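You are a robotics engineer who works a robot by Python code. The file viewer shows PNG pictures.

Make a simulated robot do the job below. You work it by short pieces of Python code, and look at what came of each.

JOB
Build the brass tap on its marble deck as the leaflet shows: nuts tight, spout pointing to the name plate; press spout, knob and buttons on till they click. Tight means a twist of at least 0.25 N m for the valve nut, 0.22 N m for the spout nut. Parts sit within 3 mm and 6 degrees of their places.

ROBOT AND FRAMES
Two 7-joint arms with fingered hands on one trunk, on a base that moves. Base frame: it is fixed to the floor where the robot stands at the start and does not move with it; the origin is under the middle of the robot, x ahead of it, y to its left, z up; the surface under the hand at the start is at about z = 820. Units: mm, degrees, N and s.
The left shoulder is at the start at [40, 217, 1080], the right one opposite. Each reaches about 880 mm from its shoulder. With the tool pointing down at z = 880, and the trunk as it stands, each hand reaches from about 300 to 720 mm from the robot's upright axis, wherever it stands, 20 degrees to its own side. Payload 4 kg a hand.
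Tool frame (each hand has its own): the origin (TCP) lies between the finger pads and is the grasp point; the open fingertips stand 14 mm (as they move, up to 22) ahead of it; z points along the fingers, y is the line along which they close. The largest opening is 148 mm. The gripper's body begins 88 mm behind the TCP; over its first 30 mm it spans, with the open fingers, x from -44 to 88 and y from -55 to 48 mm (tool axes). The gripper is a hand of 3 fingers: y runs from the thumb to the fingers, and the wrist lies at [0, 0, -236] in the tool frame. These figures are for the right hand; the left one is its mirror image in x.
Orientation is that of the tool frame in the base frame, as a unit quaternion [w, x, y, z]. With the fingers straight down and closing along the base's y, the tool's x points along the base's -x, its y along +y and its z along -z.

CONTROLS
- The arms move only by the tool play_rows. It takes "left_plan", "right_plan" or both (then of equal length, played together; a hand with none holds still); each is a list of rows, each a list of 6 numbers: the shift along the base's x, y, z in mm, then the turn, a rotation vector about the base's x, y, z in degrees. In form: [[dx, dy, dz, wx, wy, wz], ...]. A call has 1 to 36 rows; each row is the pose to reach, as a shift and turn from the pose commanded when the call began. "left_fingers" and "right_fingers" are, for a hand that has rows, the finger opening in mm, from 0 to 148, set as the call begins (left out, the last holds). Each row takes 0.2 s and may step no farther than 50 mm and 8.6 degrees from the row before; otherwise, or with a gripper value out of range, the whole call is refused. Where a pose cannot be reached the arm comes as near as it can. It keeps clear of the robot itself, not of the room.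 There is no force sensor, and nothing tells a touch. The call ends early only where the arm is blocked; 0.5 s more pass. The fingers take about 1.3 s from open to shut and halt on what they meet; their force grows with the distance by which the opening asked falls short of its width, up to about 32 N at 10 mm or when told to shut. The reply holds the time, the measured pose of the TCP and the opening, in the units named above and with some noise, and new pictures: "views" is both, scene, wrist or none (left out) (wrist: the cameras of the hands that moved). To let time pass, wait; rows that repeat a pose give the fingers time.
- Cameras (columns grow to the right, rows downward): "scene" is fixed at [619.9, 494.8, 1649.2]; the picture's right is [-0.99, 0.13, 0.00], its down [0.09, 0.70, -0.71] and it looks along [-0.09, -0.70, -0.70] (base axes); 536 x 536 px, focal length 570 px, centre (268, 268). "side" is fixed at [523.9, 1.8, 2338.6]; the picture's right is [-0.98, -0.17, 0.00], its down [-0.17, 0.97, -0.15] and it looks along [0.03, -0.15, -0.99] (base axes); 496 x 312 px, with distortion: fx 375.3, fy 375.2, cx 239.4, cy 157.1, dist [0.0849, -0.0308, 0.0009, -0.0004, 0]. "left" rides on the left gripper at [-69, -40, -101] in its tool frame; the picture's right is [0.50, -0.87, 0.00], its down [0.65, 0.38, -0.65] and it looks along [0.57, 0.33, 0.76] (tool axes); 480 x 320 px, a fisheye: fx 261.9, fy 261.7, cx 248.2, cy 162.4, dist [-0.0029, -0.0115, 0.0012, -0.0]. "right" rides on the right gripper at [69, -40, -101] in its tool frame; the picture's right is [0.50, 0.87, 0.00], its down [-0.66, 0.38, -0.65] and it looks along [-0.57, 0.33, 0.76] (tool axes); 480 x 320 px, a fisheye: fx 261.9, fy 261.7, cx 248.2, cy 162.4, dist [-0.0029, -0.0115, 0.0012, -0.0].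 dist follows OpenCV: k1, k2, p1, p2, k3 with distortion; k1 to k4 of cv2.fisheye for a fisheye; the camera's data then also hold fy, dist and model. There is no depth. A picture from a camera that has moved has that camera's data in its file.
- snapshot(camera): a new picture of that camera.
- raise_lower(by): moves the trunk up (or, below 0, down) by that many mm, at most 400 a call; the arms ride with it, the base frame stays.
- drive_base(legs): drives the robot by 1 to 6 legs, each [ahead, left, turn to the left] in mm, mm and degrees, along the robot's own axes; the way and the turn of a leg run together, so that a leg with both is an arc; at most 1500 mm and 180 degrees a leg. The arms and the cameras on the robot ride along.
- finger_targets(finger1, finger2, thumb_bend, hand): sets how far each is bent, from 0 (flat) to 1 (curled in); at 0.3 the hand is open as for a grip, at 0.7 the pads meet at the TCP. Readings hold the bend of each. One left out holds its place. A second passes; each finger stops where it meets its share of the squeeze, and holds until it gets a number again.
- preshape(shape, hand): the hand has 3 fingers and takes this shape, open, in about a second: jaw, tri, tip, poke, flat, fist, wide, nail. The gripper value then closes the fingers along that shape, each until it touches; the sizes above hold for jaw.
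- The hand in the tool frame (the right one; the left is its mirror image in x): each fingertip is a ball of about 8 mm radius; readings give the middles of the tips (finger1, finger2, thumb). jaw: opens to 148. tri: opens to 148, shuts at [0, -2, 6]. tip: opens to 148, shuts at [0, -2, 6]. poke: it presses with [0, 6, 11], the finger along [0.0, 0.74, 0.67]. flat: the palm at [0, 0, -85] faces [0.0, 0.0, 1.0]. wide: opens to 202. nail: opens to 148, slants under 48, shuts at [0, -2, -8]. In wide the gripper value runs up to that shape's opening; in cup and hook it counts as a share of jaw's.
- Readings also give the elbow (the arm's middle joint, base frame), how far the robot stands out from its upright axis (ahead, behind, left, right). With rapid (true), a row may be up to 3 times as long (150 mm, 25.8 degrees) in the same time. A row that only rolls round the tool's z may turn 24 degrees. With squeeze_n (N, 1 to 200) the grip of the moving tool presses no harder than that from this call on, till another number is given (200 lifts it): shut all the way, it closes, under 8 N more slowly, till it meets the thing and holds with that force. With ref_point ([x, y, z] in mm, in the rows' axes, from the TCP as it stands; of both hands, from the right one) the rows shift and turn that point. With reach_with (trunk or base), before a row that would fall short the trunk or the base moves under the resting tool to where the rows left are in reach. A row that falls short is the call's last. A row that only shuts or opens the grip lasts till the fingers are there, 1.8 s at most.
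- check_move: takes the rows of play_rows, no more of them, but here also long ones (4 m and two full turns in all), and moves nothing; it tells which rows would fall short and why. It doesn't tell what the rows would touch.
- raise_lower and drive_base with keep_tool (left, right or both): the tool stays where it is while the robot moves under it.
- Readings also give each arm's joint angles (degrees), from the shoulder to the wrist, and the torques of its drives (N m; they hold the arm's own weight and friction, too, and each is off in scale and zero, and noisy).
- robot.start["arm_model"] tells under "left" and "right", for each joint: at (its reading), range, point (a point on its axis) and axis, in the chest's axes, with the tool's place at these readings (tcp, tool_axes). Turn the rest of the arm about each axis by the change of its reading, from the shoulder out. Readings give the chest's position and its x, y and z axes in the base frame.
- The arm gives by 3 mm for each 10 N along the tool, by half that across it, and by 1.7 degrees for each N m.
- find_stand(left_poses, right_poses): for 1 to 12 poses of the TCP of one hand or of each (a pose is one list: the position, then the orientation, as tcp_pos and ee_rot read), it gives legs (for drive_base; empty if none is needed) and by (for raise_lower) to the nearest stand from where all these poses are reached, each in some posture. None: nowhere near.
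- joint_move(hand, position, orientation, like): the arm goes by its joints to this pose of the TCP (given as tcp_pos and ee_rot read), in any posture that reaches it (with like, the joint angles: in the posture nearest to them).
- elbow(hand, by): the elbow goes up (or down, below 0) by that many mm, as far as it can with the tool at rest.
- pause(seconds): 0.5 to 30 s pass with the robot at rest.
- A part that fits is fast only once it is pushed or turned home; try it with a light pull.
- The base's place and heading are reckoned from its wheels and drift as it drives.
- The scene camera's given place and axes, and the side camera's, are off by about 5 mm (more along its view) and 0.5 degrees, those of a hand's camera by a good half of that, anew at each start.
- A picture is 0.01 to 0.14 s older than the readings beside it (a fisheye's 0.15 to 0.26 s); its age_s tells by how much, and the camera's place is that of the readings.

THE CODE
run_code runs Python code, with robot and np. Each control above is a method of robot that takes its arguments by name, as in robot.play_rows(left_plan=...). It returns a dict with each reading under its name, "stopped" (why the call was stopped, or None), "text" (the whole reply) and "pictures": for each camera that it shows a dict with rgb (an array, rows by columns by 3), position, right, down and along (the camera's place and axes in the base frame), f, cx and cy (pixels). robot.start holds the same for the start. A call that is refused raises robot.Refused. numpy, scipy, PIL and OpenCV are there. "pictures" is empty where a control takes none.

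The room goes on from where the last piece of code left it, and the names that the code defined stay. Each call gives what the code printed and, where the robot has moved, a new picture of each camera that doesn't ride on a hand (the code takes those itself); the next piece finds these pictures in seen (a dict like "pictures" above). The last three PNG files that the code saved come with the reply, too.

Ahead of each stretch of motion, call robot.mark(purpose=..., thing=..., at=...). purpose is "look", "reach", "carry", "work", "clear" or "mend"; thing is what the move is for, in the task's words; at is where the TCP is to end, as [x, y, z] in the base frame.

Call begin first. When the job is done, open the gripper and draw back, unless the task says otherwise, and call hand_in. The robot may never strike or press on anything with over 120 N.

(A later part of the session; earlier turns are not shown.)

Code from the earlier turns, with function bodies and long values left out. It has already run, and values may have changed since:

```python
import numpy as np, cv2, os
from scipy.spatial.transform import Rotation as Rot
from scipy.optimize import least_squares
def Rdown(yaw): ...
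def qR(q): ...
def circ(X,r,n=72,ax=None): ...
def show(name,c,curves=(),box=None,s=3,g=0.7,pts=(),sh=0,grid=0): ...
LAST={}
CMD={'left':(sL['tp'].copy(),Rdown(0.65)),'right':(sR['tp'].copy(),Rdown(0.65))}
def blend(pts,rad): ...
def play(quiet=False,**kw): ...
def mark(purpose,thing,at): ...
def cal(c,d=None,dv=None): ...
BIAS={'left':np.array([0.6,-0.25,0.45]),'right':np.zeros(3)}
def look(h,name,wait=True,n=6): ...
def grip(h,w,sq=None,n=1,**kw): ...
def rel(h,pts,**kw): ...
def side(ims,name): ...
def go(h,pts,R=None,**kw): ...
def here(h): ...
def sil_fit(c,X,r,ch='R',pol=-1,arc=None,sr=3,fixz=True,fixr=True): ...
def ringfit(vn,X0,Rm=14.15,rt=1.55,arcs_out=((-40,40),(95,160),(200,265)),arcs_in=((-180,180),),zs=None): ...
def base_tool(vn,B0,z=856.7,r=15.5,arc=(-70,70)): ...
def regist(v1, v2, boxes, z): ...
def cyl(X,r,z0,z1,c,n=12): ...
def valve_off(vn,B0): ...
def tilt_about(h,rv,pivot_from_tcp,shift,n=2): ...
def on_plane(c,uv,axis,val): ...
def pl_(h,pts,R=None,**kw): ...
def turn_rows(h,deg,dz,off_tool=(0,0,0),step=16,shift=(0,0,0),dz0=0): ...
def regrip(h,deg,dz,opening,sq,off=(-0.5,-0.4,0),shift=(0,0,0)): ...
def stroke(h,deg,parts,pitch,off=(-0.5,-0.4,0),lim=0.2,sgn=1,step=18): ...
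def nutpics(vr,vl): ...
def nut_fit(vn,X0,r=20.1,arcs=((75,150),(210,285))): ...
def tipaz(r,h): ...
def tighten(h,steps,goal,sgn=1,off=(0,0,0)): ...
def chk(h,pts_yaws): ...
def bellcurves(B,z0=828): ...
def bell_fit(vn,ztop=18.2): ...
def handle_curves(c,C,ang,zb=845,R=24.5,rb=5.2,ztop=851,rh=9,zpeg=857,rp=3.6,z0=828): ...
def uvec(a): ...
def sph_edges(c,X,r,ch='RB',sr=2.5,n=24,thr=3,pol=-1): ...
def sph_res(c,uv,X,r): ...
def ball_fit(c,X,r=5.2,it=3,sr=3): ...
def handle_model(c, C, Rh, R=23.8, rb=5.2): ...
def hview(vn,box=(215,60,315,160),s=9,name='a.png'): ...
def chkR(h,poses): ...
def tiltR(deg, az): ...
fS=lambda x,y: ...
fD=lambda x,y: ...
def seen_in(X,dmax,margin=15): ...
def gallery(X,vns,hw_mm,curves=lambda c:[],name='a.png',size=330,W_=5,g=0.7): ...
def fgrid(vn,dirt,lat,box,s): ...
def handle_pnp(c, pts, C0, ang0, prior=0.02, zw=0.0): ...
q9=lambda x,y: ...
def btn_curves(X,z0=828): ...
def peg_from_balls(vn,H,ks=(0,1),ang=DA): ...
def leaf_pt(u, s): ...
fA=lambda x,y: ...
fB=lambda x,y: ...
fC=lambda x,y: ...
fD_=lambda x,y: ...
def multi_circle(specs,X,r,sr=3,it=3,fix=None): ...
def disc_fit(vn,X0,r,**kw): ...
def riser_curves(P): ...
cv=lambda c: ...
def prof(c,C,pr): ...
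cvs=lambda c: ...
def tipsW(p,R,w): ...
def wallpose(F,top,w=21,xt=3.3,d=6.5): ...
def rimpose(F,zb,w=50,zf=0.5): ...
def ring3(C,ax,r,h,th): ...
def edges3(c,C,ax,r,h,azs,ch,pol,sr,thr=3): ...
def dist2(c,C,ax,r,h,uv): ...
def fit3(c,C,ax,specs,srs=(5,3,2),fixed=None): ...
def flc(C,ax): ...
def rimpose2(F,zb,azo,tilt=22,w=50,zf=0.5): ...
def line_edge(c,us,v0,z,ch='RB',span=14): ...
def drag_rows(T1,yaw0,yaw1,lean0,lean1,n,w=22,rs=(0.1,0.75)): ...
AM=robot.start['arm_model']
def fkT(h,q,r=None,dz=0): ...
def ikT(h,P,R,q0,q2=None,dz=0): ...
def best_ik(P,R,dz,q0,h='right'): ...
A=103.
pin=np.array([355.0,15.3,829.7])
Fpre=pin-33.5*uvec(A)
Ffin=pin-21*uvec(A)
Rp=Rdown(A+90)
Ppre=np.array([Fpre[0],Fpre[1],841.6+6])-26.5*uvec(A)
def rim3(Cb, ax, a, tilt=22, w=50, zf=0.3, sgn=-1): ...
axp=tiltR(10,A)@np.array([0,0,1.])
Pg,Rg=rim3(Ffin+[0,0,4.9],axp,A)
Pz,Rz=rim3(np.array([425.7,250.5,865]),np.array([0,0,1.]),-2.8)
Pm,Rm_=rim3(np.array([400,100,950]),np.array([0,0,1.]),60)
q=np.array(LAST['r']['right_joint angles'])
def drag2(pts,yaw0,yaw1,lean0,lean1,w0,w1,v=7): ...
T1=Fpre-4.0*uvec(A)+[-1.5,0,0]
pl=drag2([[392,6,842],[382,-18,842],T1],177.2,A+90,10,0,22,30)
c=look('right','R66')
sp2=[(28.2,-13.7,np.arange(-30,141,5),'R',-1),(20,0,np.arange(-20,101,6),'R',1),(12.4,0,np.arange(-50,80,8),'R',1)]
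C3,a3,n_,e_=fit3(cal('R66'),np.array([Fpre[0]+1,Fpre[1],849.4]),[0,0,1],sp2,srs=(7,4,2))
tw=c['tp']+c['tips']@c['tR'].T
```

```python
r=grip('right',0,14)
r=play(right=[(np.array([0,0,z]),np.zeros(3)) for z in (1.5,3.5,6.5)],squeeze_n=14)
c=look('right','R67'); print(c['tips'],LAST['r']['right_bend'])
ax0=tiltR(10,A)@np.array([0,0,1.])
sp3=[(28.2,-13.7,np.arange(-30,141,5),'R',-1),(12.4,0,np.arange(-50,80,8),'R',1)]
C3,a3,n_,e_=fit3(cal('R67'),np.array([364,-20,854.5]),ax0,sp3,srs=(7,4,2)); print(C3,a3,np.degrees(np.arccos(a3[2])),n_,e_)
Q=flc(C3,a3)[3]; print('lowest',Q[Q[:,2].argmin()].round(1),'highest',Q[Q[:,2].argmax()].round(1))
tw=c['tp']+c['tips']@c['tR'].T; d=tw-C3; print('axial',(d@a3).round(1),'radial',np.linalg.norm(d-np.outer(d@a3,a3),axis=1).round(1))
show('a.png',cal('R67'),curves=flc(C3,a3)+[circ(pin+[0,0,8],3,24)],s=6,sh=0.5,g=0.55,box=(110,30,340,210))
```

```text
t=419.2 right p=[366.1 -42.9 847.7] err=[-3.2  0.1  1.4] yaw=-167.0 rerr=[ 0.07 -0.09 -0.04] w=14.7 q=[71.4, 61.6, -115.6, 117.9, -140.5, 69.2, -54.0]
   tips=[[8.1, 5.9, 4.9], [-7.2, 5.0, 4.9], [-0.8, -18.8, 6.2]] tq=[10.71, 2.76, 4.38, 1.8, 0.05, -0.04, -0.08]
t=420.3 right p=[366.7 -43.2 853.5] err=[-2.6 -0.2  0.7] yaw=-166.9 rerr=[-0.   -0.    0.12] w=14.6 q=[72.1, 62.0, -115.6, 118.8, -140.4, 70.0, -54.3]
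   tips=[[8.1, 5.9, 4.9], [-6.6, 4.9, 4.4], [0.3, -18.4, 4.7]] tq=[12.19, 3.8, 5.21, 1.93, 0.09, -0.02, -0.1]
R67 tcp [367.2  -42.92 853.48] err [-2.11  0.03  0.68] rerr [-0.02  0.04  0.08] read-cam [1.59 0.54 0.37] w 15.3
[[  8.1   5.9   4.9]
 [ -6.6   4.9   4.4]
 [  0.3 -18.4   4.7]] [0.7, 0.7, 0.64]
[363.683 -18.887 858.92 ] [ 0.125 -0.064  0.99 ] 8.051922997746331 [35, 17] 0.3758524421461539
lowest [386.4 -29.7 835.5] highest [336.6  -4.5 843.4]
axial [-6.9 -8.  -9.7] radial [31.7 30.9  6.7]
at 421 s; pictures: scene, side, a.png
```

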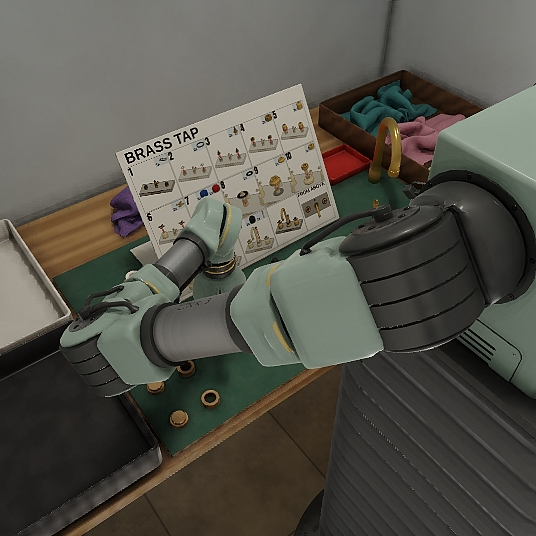

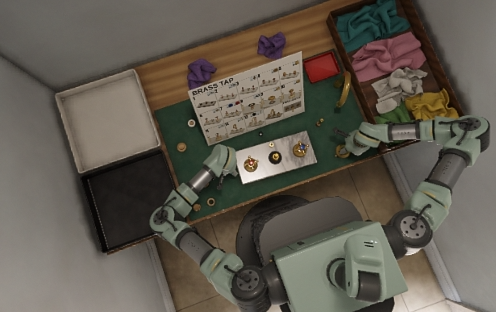

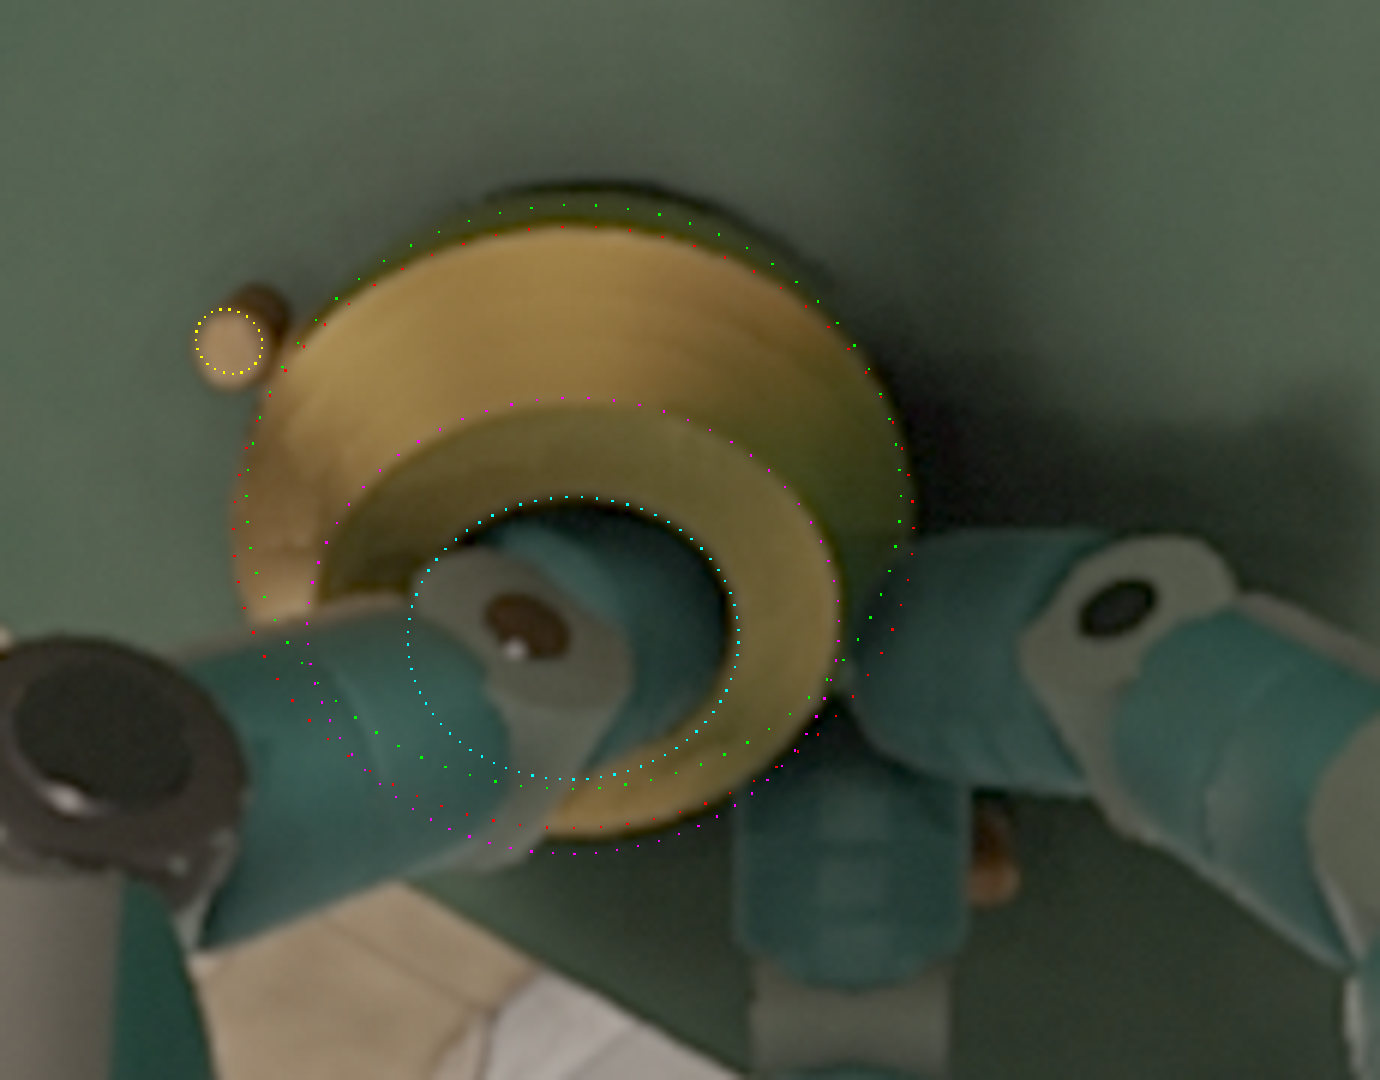

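```python
a66=show(None,cal('R66'),s=6,sh=0.5,g=0.55,box=(130,40,290,190)); a67=show(None,cal('R67'),s=6,sh=0.5,g=0.55,box=(130,40,290,190))
side([a66,a67],'a.png')
sp4=[(28.2,-13.7,np.arange(-30,151,5),'R',-1),(12.4,0,np.arange(-110,80,8),'R',1),(20,0,np.r_[np.arange(-170,-90,6)],'R',-1),(20,0,np.arange(30,130,6),'R',1)]
for vn,C0 in [('R66',[364.5,-17.5,849.4]),('R67',[364,-19,855])]:
    for ax0 in ([0,0,1.],tiltR(8,A)@np.array([0,0,1.])):
        C3,a3,n_,e_=fit3(cal(vn),np.array(C0,float),ax0,sp4,srs=(5,3,2,2)); print(vn,C3,a3,np.degrees(np.arccos(a3[2])).round(1),n_,round(e_,2))
        Q=flc(C3,a3)[3]; print('   lowest',Q[Q[:,2].argmin()].round(1),'highest',Q[Q[:,2].argmax()].round(1))
```

```text
R66 [365.219 -17.418 849.183] [ 0.029 -0.008  1.   ] 1.7 [33, 24, 12, 0] 0.26
   lowest [391.8 -24.7 828.6] highest [337.8  -8.7 830.3]
R66 [365.22  -17.413 849.181] [ 0.029 -0.008  1.   ] 1.7 [33, 24, 12, 0] 0.26
   lowest [391.8 -24.7 828.6] highest [337.1 -11.1 830.3]
R67 [362.716 -19.319 856.629] [ 0.097 -0.117  0.988] 8.7 [35, 24, 11, 16] 0.44
   lowest [378.3 -38.7 832.9] highest [342.3   3.9 841.4]
R67 [362.715 -19.318 856.63 ] [ 0.097 -0.117  0.988] 8.7 [35, 24, 11, 16] 0.44
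   lowest [378.3 -38.7 832.9] highest [342.3   3.8 841.4]
at 421 s; pictures: a.png
```

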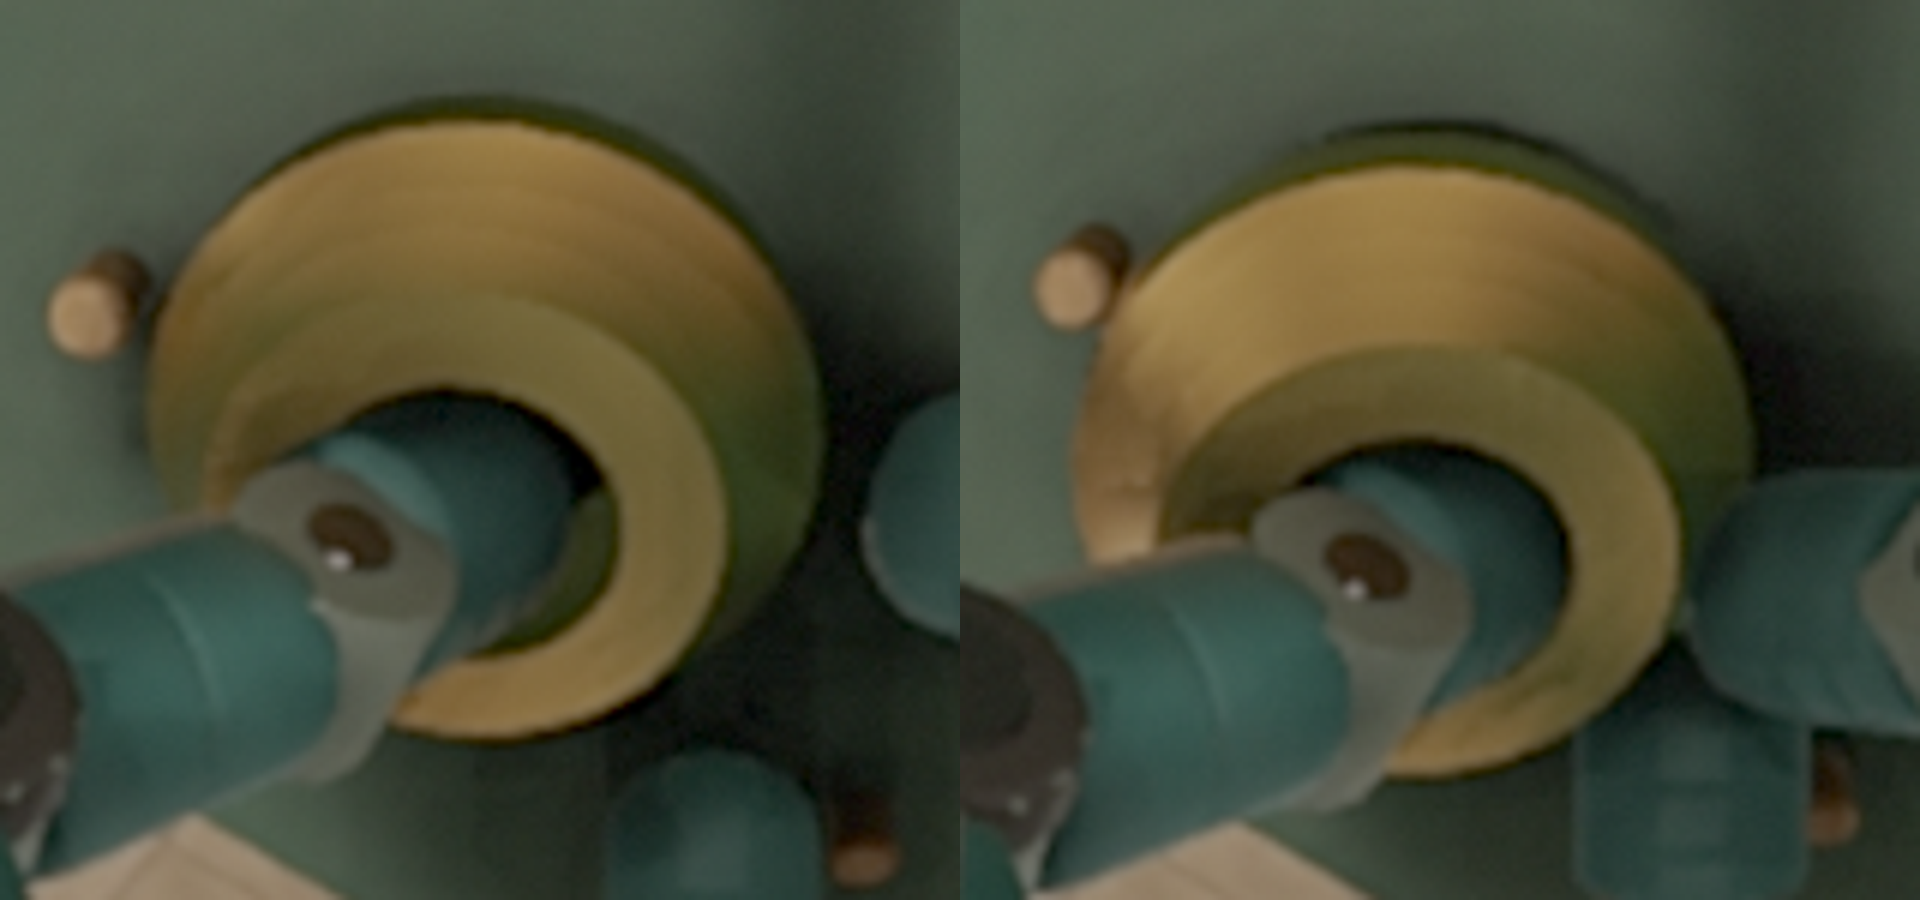

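```python
d=13.5*uvec(102)
mark('mend','flange',here('right')+d+[0,0,-3])
r=rel('right',[[0,0,2.5],d+[0,0,2.5]],v=4,v0=3,v1=3,rad=2,squeeze_n=14)
c=look('right','R68'); print(c['tips'],LAST['r']['right_bend'])
C67,a67_=C3.copy(),a3.copy()
C3,a3,n_,e_=fit3(cal('R68'),C67+(c['tp']-cal('R67')['tp']),a67_,sp4,srs=(5,3,2,2)); print(C3,a3,np.degrees(np.arccos(a3[2])).round(1),n_,round(e_,2))
Q=flc(C3,a3)[3]; print('   lowest',Q[Q[:,2].argmin()].round(1),'highest',Q[Q[:,2].argmax()].round(1),'pin r',np.linalg.norm((pin-(C3-19.7*a3))[:2]))
a68=show(None,cal('R68'),s=6,sh=0.5,g=0.55,box=(130,40,290,190))
side([a67,a68],'a.png')
```

```text
t=423.2 right p=[363.  -29.2 855.5] err=[-3.5  0.6  0.2] yaw=-166.9 rerr=[-0.   -0.    0.12] w=14.6 q=[72.0, 60.7, -115.3, 120.5, -141.9, 71.9, -52.0]
   tips=[[7.1, 4.8, 5.0], [-5.7, 4.4, 5.4], [0.3, -18.4, 4.7]] tq=[12.52, 3.65, 5.24, 2.16, -0.03, 0.02, -0.02]
R68 tcp [363.08 -29.58 857.66] err [-3.43  0.17  2.36] rerr [-0.06  0.04  0.01] read-cam [ 2.08  1.72 -3.11] w 14.3
[[  7.1   4.8   5. ]
 [ -5.7   4.4   5.4]
 [  0.3 -18.4   4.7]] [0.7, 0.7, 0.64]
[358.516  -5.343 860.186] [ 0.086 -0.108  0.99 ] 7.9 [35, 24, 11, 16] 0.49
   lowest [374.4 -24.9 836.8] highest [340.2  19.2 844.6] pin r 18.61223460819759
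at 424 s; pictures: scene, side, a.png
```

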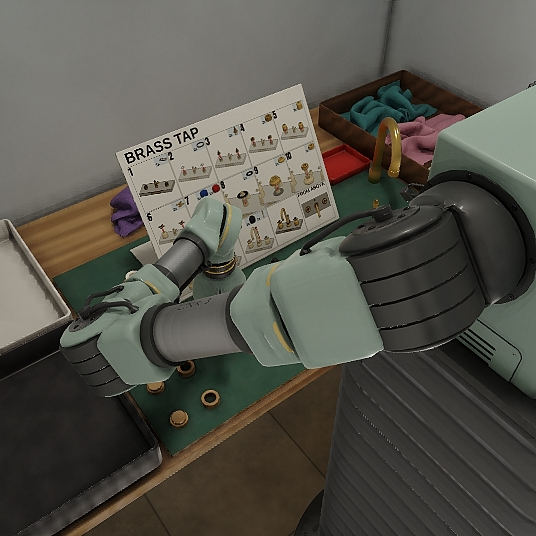

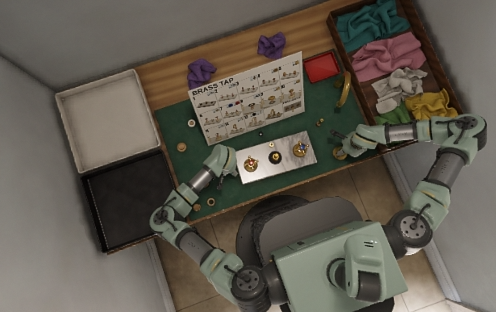

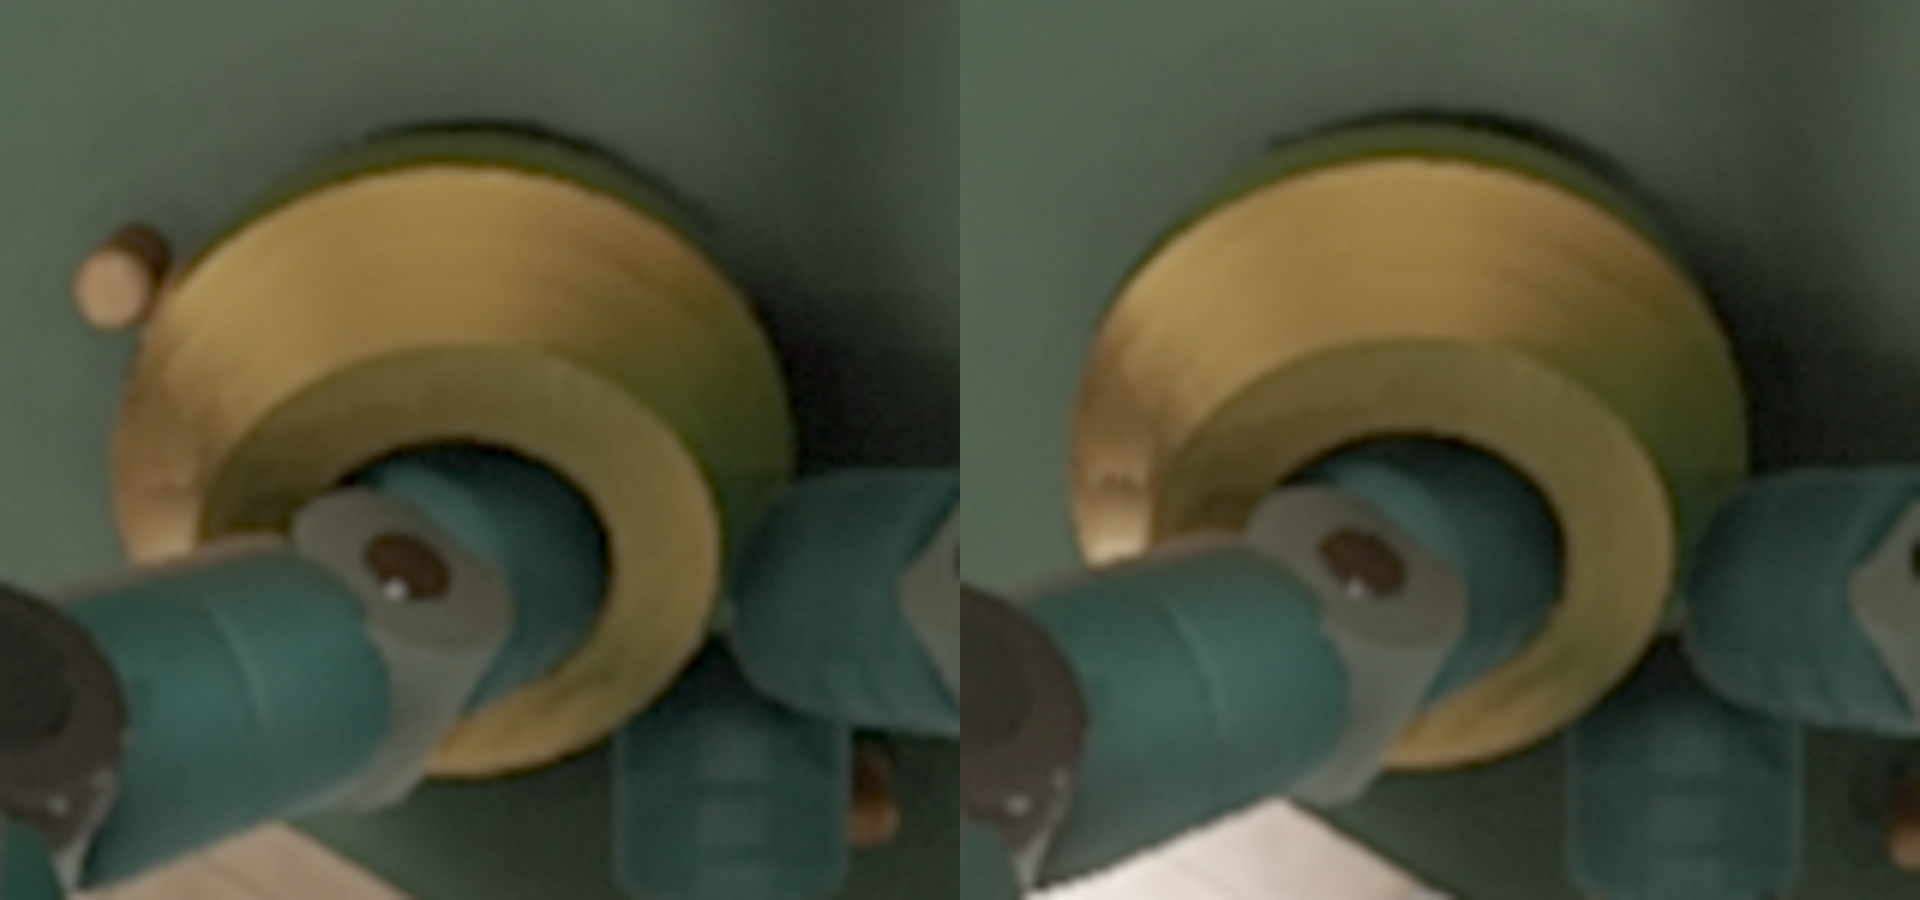

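```python
d=-0.8*uvec(102)
r=rel('right',[d+[0,0,-7.5]],v=3,v0=3,v1=2,squeeze_n=14)
r=grip('right',22,14,n=2)
r=rel('right',[2.0*uvec(A)+[0,0,8],3.0*uvec(A)+[0,0,24]],v=8,v0=4,v1=8,rad=4,squeeze_n=14)
c=look('right','R69'); print(c['tips'])
sp5=[(28.2,-13.7,np.arange(-60,151,5),'R',-1),(12.4,0,np.arange(-50,130,8),'R',1),(20,0,np.arange(30,130,6),'R',1)]
C68=C3.copy(); ax0=tiltR(10,A)@np.array([0,0,1.])
C3,a3,n_,e_=fit3(cal('R69'),np.array([C68[0],C68[1]-1.5,854]),ax0,sp5,srs=(6,3,2,2)); print(C3,a3,np.degrees(np.arccos(a3[2])).round(1),n_,round(e_,2))
Q=flc(C3,a3)[3]; print('   lowest',Q[Q[:,2].argmin()].round(1),'highest',Q[Q[:,2].argmax()].round(1),'pin r',np.linalg.norm((pin-(C3-19.7*a3))[:2]))
show('a.png',cal('R69'),curves=flc(C3,a3),s=6,sh=0.5,g=0.55,box=(110,10,340,190))
```

```text
t=424.8 right p=[364.2 -32.1 850. ] err=[-2.5 -1.6  2.2] yaw=-166.9 rerr=[-0.   -0.    0.12] w=14.9 q=[71.0, 60.4, -115.2, 119.4, -142.1, 70.8, -51.9]
   tips=[[8.3, 5.5, 4.4], [-5.7, 4.4, 5.4], [0.3, -18.4, 4.7]] tq=[11.87, 2.61, 5.0, 1.86, 0.02, -0.17, -0.06]
t=426.2 right p=[363.8 -32.1 849.8] err=[-2.8 -1.5  2. ] yaw=-167.0 rerr=[ 0.16 -0.02 -0.04] w=22.7 q=[70.9, 60.5, -115.2, 119.4, -141.9, 70.6, -52.0]
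   tips=[[11.2, 6.0, 4.9], [-8.9, 6.4, 4.1], [0.3, -20.9, 4.9]] tq=[10.29, 3.07, 4.39, 2.24, 0.23, -0.19, -0.09]
t=427.5 right p=[363.3 -28.8 873. ] err=[-2.7 -1.2  1.2] yaw=-167.0 rerr=[ 0.07 -0.09 -0.04] w=23.0 q=[73.8, 61.7, -114.8, 122.6, -141.1, 73.9, -52.9]
   tips=[[16.2, 9.3, 6.2], [-16.5, 8.9, 6.6], [-0.4, -19.3, 4.2]] tq=[11.42, 3.22, 4.68, 1.51, 0.1, 0.06, -0.11]
R69 tcp [363.57 -29.05 872.47] err [-2.42 -1.45  0.67] rerr [ 0.07 -0.02  0.02] read-cam [1.89 1.63 1.22] w 22.7
[[ 15.8   9.6   5.7]
 [-16.5   8.9   6.6]
 [ -0.4 -19.3   4.2]]
[358.965  -7.166 854.424] [ 0.076 -0.154  0.985] 9.9 [39, 23, 16] 0.33
   lowest [370.9 -28.5 830.2] highest [345.2  20.8 839.9] pin r 19.581910520863172
at 428 s; pictures: scene, side, a.png
```

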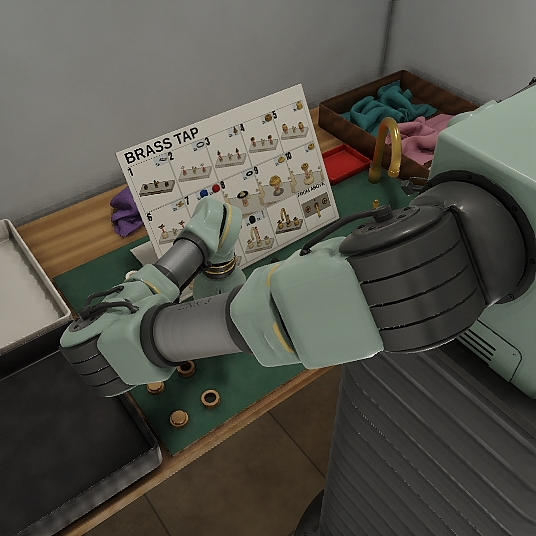

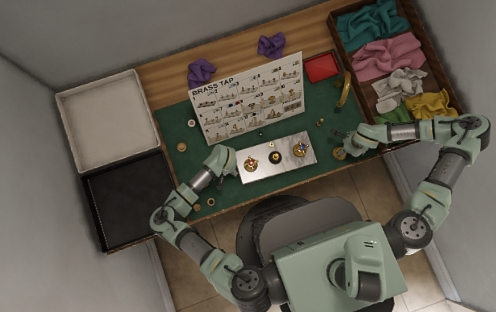

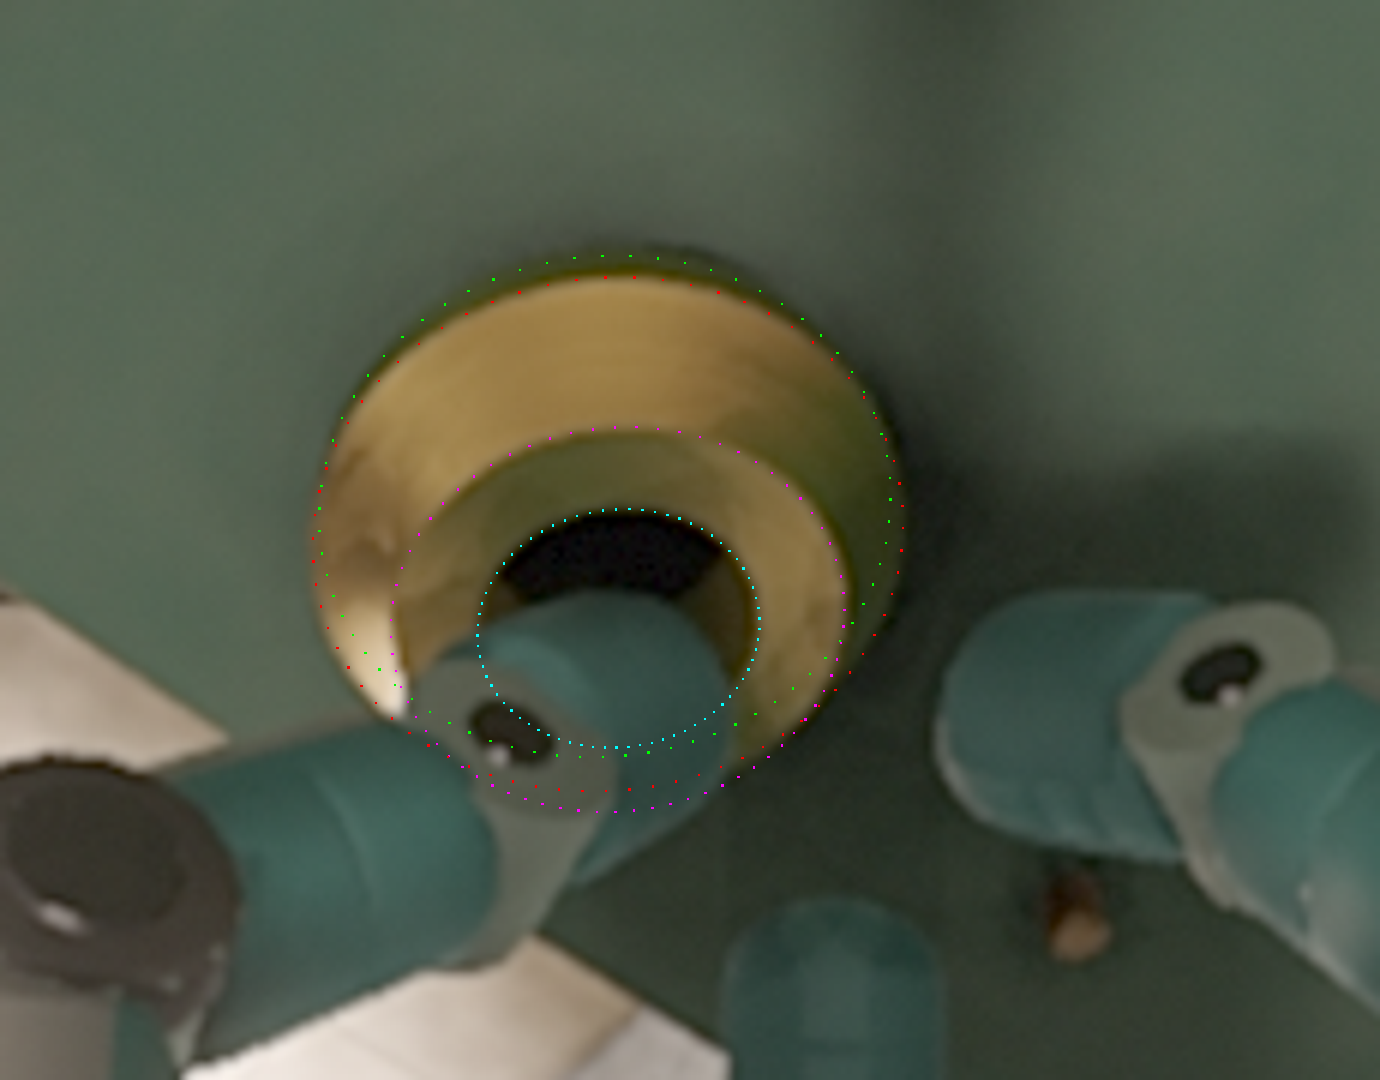

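```python
A2=101.
axp=tiltR(9.8,A2)@np.array([0,0,1.]); Cb=np.array([358.6,-7.2,854.2])-19.7*axp; print(Cb)
Pg,Rg=rim3(Cb,axp,A2,tilt=21); print(Pg,(tipsW(Pg,Rg,62)-Cb).round(1))
BIAS['right']=np.array([-2.5,-0.7,1.2])
mark('mend','flange',Pg)
p=here('right')
r=go('right',[[p[0],p[1]+3,881],Pg+[0,0,33],Pg+[0,0,5]],Rg,f=62,v=10,v0=6,v1=4,rad=8,rs=(0.05,0.62),squeeze_n=14)
c=look('right','R70'); print(c['tips'])
sp6=[(28.2,-13.7,np.arange(-85,30,5),'R',-1),(12.4,0,np.arange(-180,180,8),'R',1),(20,0,np.arange(60,240,6),'R',-1)]
C3,a3,n_,e_=fit3(cal('R70'),Cb+19.7*axp,axp,sp6,srs=(6,3,2,2)); print(C3,a3,np.degrees(np.arccos(a3[2])).round(1),n_,round(e_,2))
tw=c['tp']+c['tips']@c['tR'].T; d=tw-(C3-19.7*a3); print('axial',(d@a3).round(1),'radial',np.linalg.norm(d-np.outer(d@a3,a3),axis=1).round(1),tw[:,2].round(1))
show('a.png',cal('R70'),curves=flc(C3,a3),s=5,sh=0.5,g=0.55,box=(100,50,400,260))
```

```text
[357.96   -3.908 834.787]
[357.357  -0.808 847.322] [[  6.9 -35.6  14.2]
 [-37.2  14.3   2.9]
 [ 29.1  27.2   2.9]]
t=430.7 right p=[357.2  -0.3 851.7] err=[-2.6 -0.2  0.6] yaw=130.5 rerr=[-0.09  0.   -0.05] w=62.2 q=[61.6, 51.6, -105.5, 124.0, -161.5, 97.9, 12.2]
   tips=[[34.0, 19.1, 6.0], [-34.1, 18.9, 6.5], [-0.9, -39.4, 5.5]] tq=[11.35, 3.62, 4.51, 1.99, -0.14, 0.01, -0.05]
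R70 tcp [357.22   0.09 850.86] err [-2.64  0.2  -0.26] rerr [-0.01 -0.01 -0.02] read-cam [ 2.02 -0.08  1.06] w 62.2
[[ 34.   19.1   6. ]
 [-34.1  18.9   6.5]
 [ -0.9 -39.4   5.5]]
[358.655  -6.224 852.89 ] [ 0.06  -0.161  0.985] 9.9 [19, 45, 26] 0.27
axial [25.   2.4  5.1] radial [32.5 40.  41.1] [852.6 840.6 841.5]
at 431 s; pictures: scene, side, a.png
```

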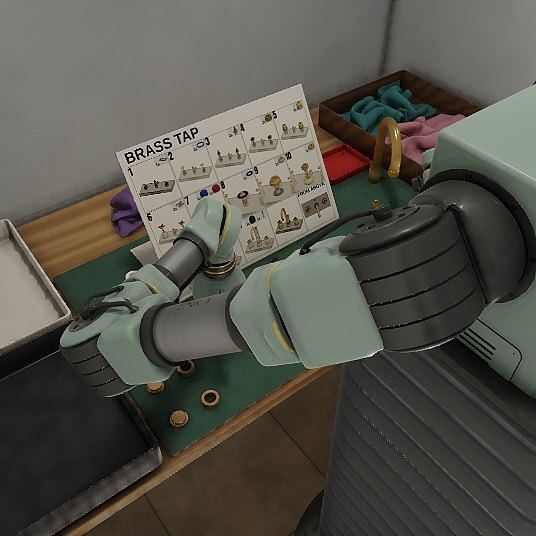

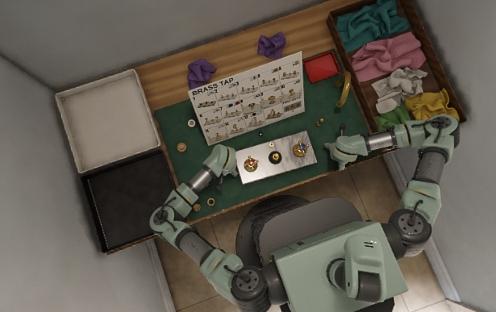

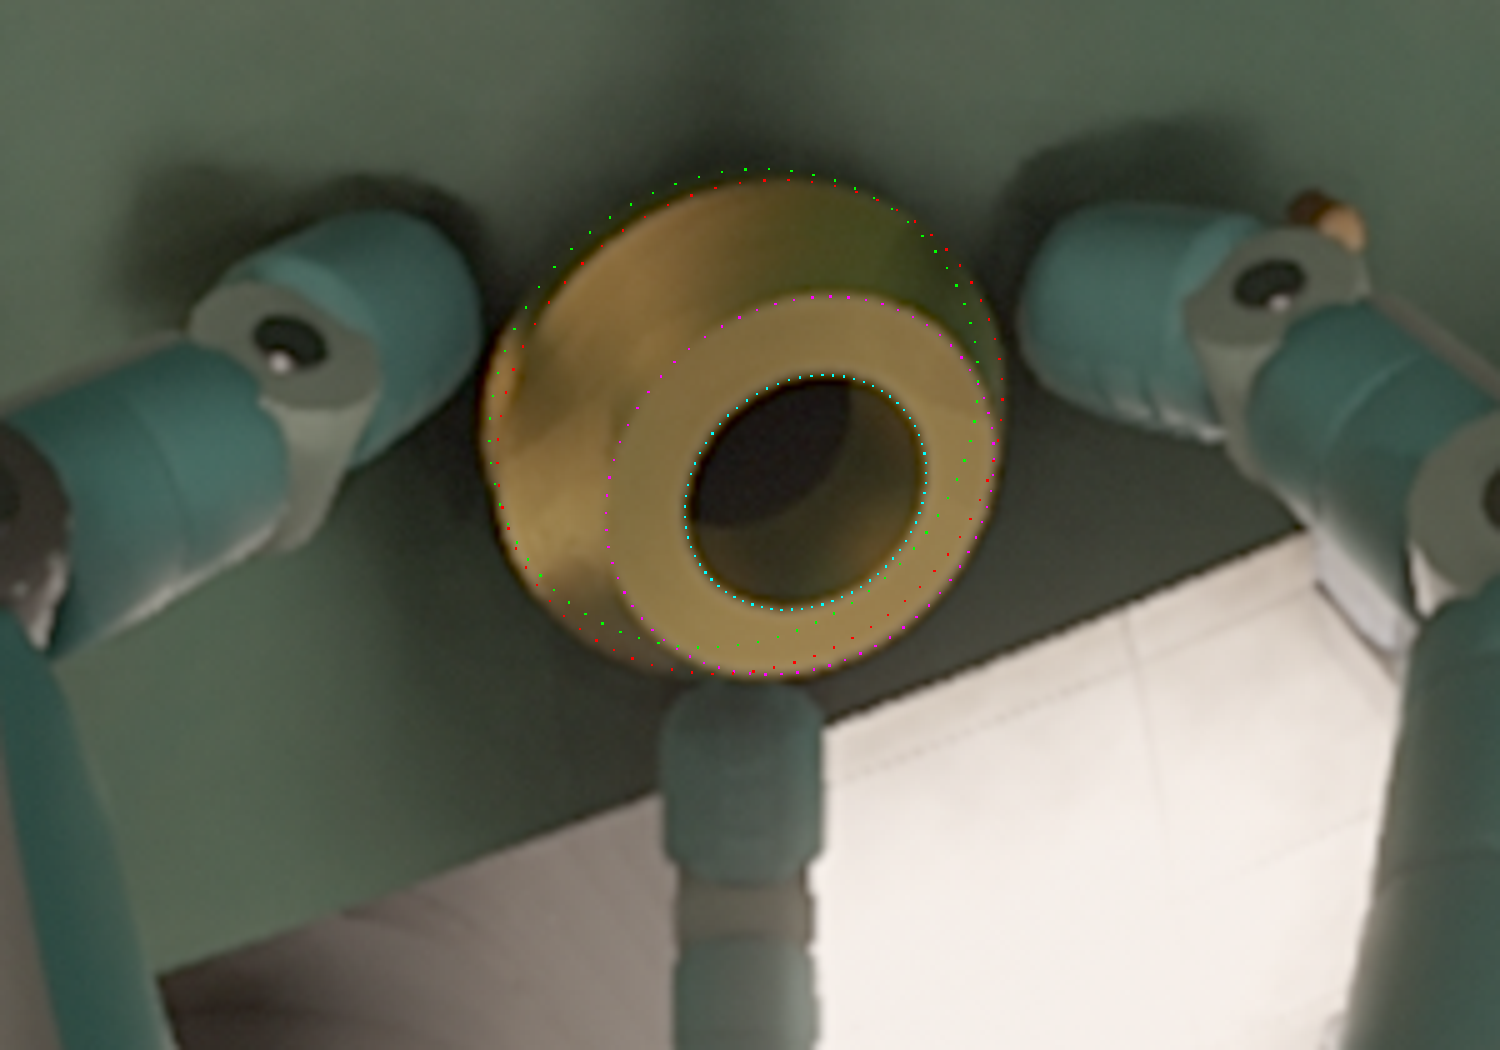

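```python
piv=tw[1:].mean(0)-c['tp']
rv=Rot.from_matrix(tiltR(3.5,A2)).as_rotvec()
r=play(right=tilt_about('right',rv,piv,[0.3,-0.5,-3.4],n=3),squeeze_n=12)
r=grip('right',0,12)
c=look('right','R71'); print(c['tips'])
C3,a3,n_,e_=fit3(cal('R71'),C3,a3,sp6,srs=(6,3,2,2)); print(C3,a3,np.degrees(np.arccos(a3[2])).round(1),n_,round(e_,2))
tw=c['tp']+c['tips']@c['tR'].T; d=tw-(C3-19.7*a3); print('axial',(d@a3).round(1),'radial',np.linalg.norm(d-np.outer(d@a3,a3),axis=1).round(1),tw[:,2].round(1))
i71=show(None,cal('R71'),curves=flc(C3,a3),s=4,sh=0.5,g=0.55,box=(130,60,370,240)); i71.save('a.png')
```

```text
t=432.2 right p=[356.4  -0.8 847.5] err=[-3.9  0.4  0.9] yaw=130.8 rerr=[-0.27  0.24  0.05] w=62.2 q=[60.2, 53.6, -103.4, 122.9, -158.0, 93.0, 10.8]
   tips=[[34.0, 19.1, 6.0], [-33.0, 18.6, 5.6], [-0.9, -39.4, 5.5]] tq=[11.0, 4.55, 4.71, 1.96, -0.01, 0.01, -0.11]
t=433.4 right p=[356.3  -0.7 847.3] err=[-4.   0.5  0.7] yaw=130.8 rerr=[-0.26  0.13  0.06] w=50.3 q=[60.1, 53.6, -103.3, 122.9, -157.9, 92.9, 10.8]
   tips=[[27.9, 16.0, 5.3], [-27.9, 14.7, 6.0], [-0.5, -32.1, 4.9]] tq=[11.4, 4.23, 4.54, 2.3, -0.11, 0.02, -0.08]
R71 tcp [355.85  -0.35 847.65] err [-4.41  0.82  1.09] rerr [-0.18  0.23  0.04] read-cam [ 3.11  0.57 -0.25] w 50.4
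[[ 27.9  16.    5.3]
 [-27.9  14.7   6. ]
 [ -0.5 -32.1   4.9]]
[357.177  -5.917 854.092] [ 0.06  -0.17   0.984] 10.4 [19, 45, 27] 0.3
axial [17.3  0.8  3.1] radial [27.7 32.4 33.4] [846.8 839.5 840.4]
at 434 s; pictures: scene, side, a.png
```

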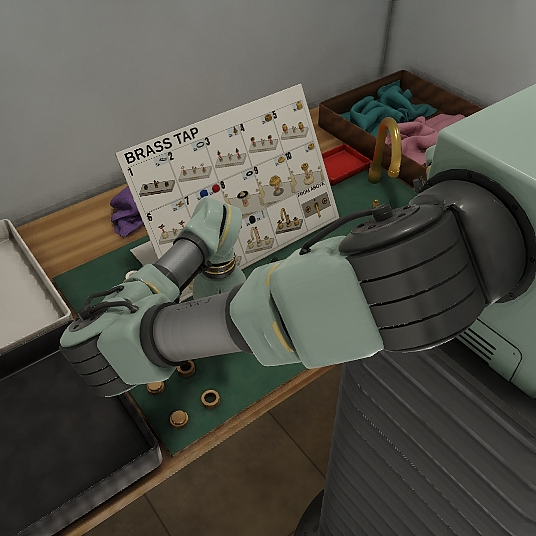

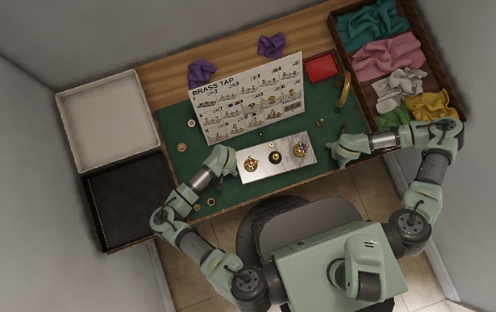

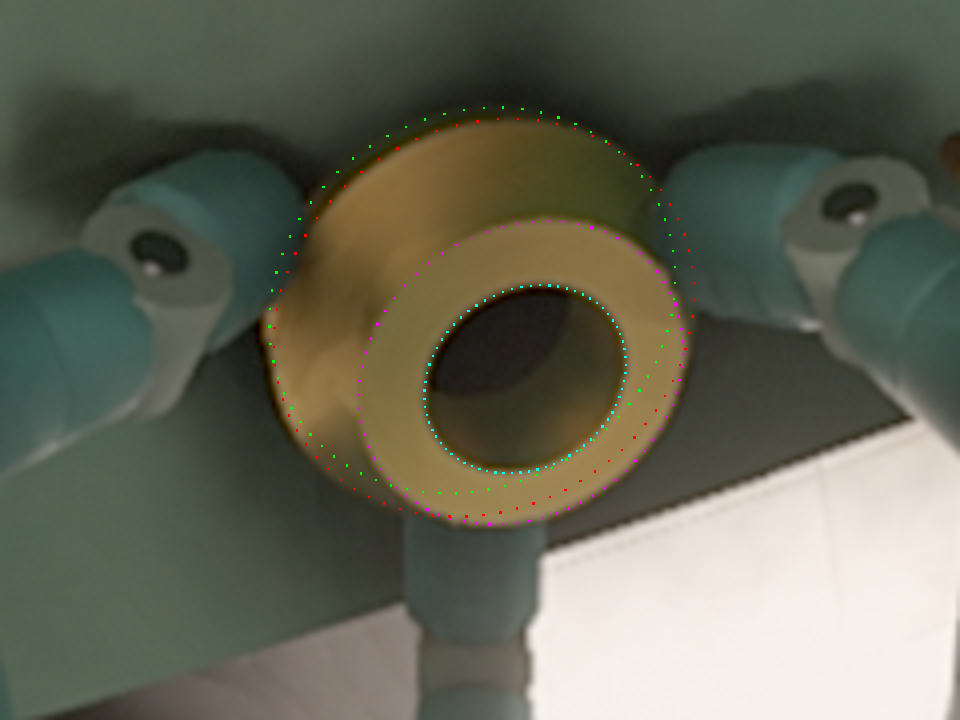

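```python
def inhand(c,C,a): return c['tR'].T@(C-c['tp']), c['tR'].T@a
ih0=inhand(c,C3,a3); print(ih0)
mark('carry','flange',here('right')+[0,0,12])
r=play(right=[(np.array([0,0,z]),np.zeros(3)) for z in (1.5,4,8,12)],squeeze_n=12)
c=look('right','R72'); print(c['tips'])
C3,a3,n_,e_=fit3(cal('R72'),c['tp']+c['tR']@ih0[0],c['tR']@ih0[1],sp6,srs=(6,3,2,2)); print(C3,a3,np.degrees(np.arccos(a3[2])).round(1),n_,round(e_,2)); print(inhand(c,C3,a3))
tw=c['tp']+c['tips']@c['tR'].T; d=tw-(C3-19.7*a3); print('axial',(d@a3).round(1),'radial',np.linalg.norm(d-np.outer(d@a3,a3),axis=1).round(1),tw[:,2].round(1))
i72=show(None,cal('R72'),curves=flc(C3,a3),s=4,sh=0.5,g=0.55,box=(130,60,370,240)); side([i71,i72],'a.png')
```

```text
(array([ 5.774,  3.095, -5.603]), array([ 0.28 ,  0.137, -0.95 ]))
t=435.2 right p=[356.2  -1.3 859.3] err=[-4.1 -0.2  0.7] yaw=130.8 rerr=[-0.26  0.13  0.06] w=50.3 q=[61.5, 54.4, -103.1, 124.6, -157.3, 94.4, 10.3]
   tips=[[27.9, 16.0, 5.3], [-27.9, 14.7, 6.0], [-0.5, -32.1, 4.9]] tq=[12.5, 4.4, 5.34, 2.11, 0.0, 0.07, -0.11]
R72 tcp [358.01  -1.03 859.48] err [-2.25  0.13  0.92] rerr [-0.23  0.14  0.02] read-cam [-0.35  0.29 -0.29] w 50.3
[[ 27.9  16.    5.3]
 [-27.9  14.7   6. ]
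 [ -0.5 -32.1   4.9]]
[359.45   -6.611 865.772] [ 0.06  -0.175  0.983] 10.6 [19, 45, 22] 0.38
(array([ 5.846,  2.999, -5.446]), array([ 0.285,  0.139, -0.948]))
axial [17.6  0.9  3.2] radial [27.7 32.4 33.3] [858.6 851.3 852.3]
at 436 s; pictures: scene, side, a.png
```

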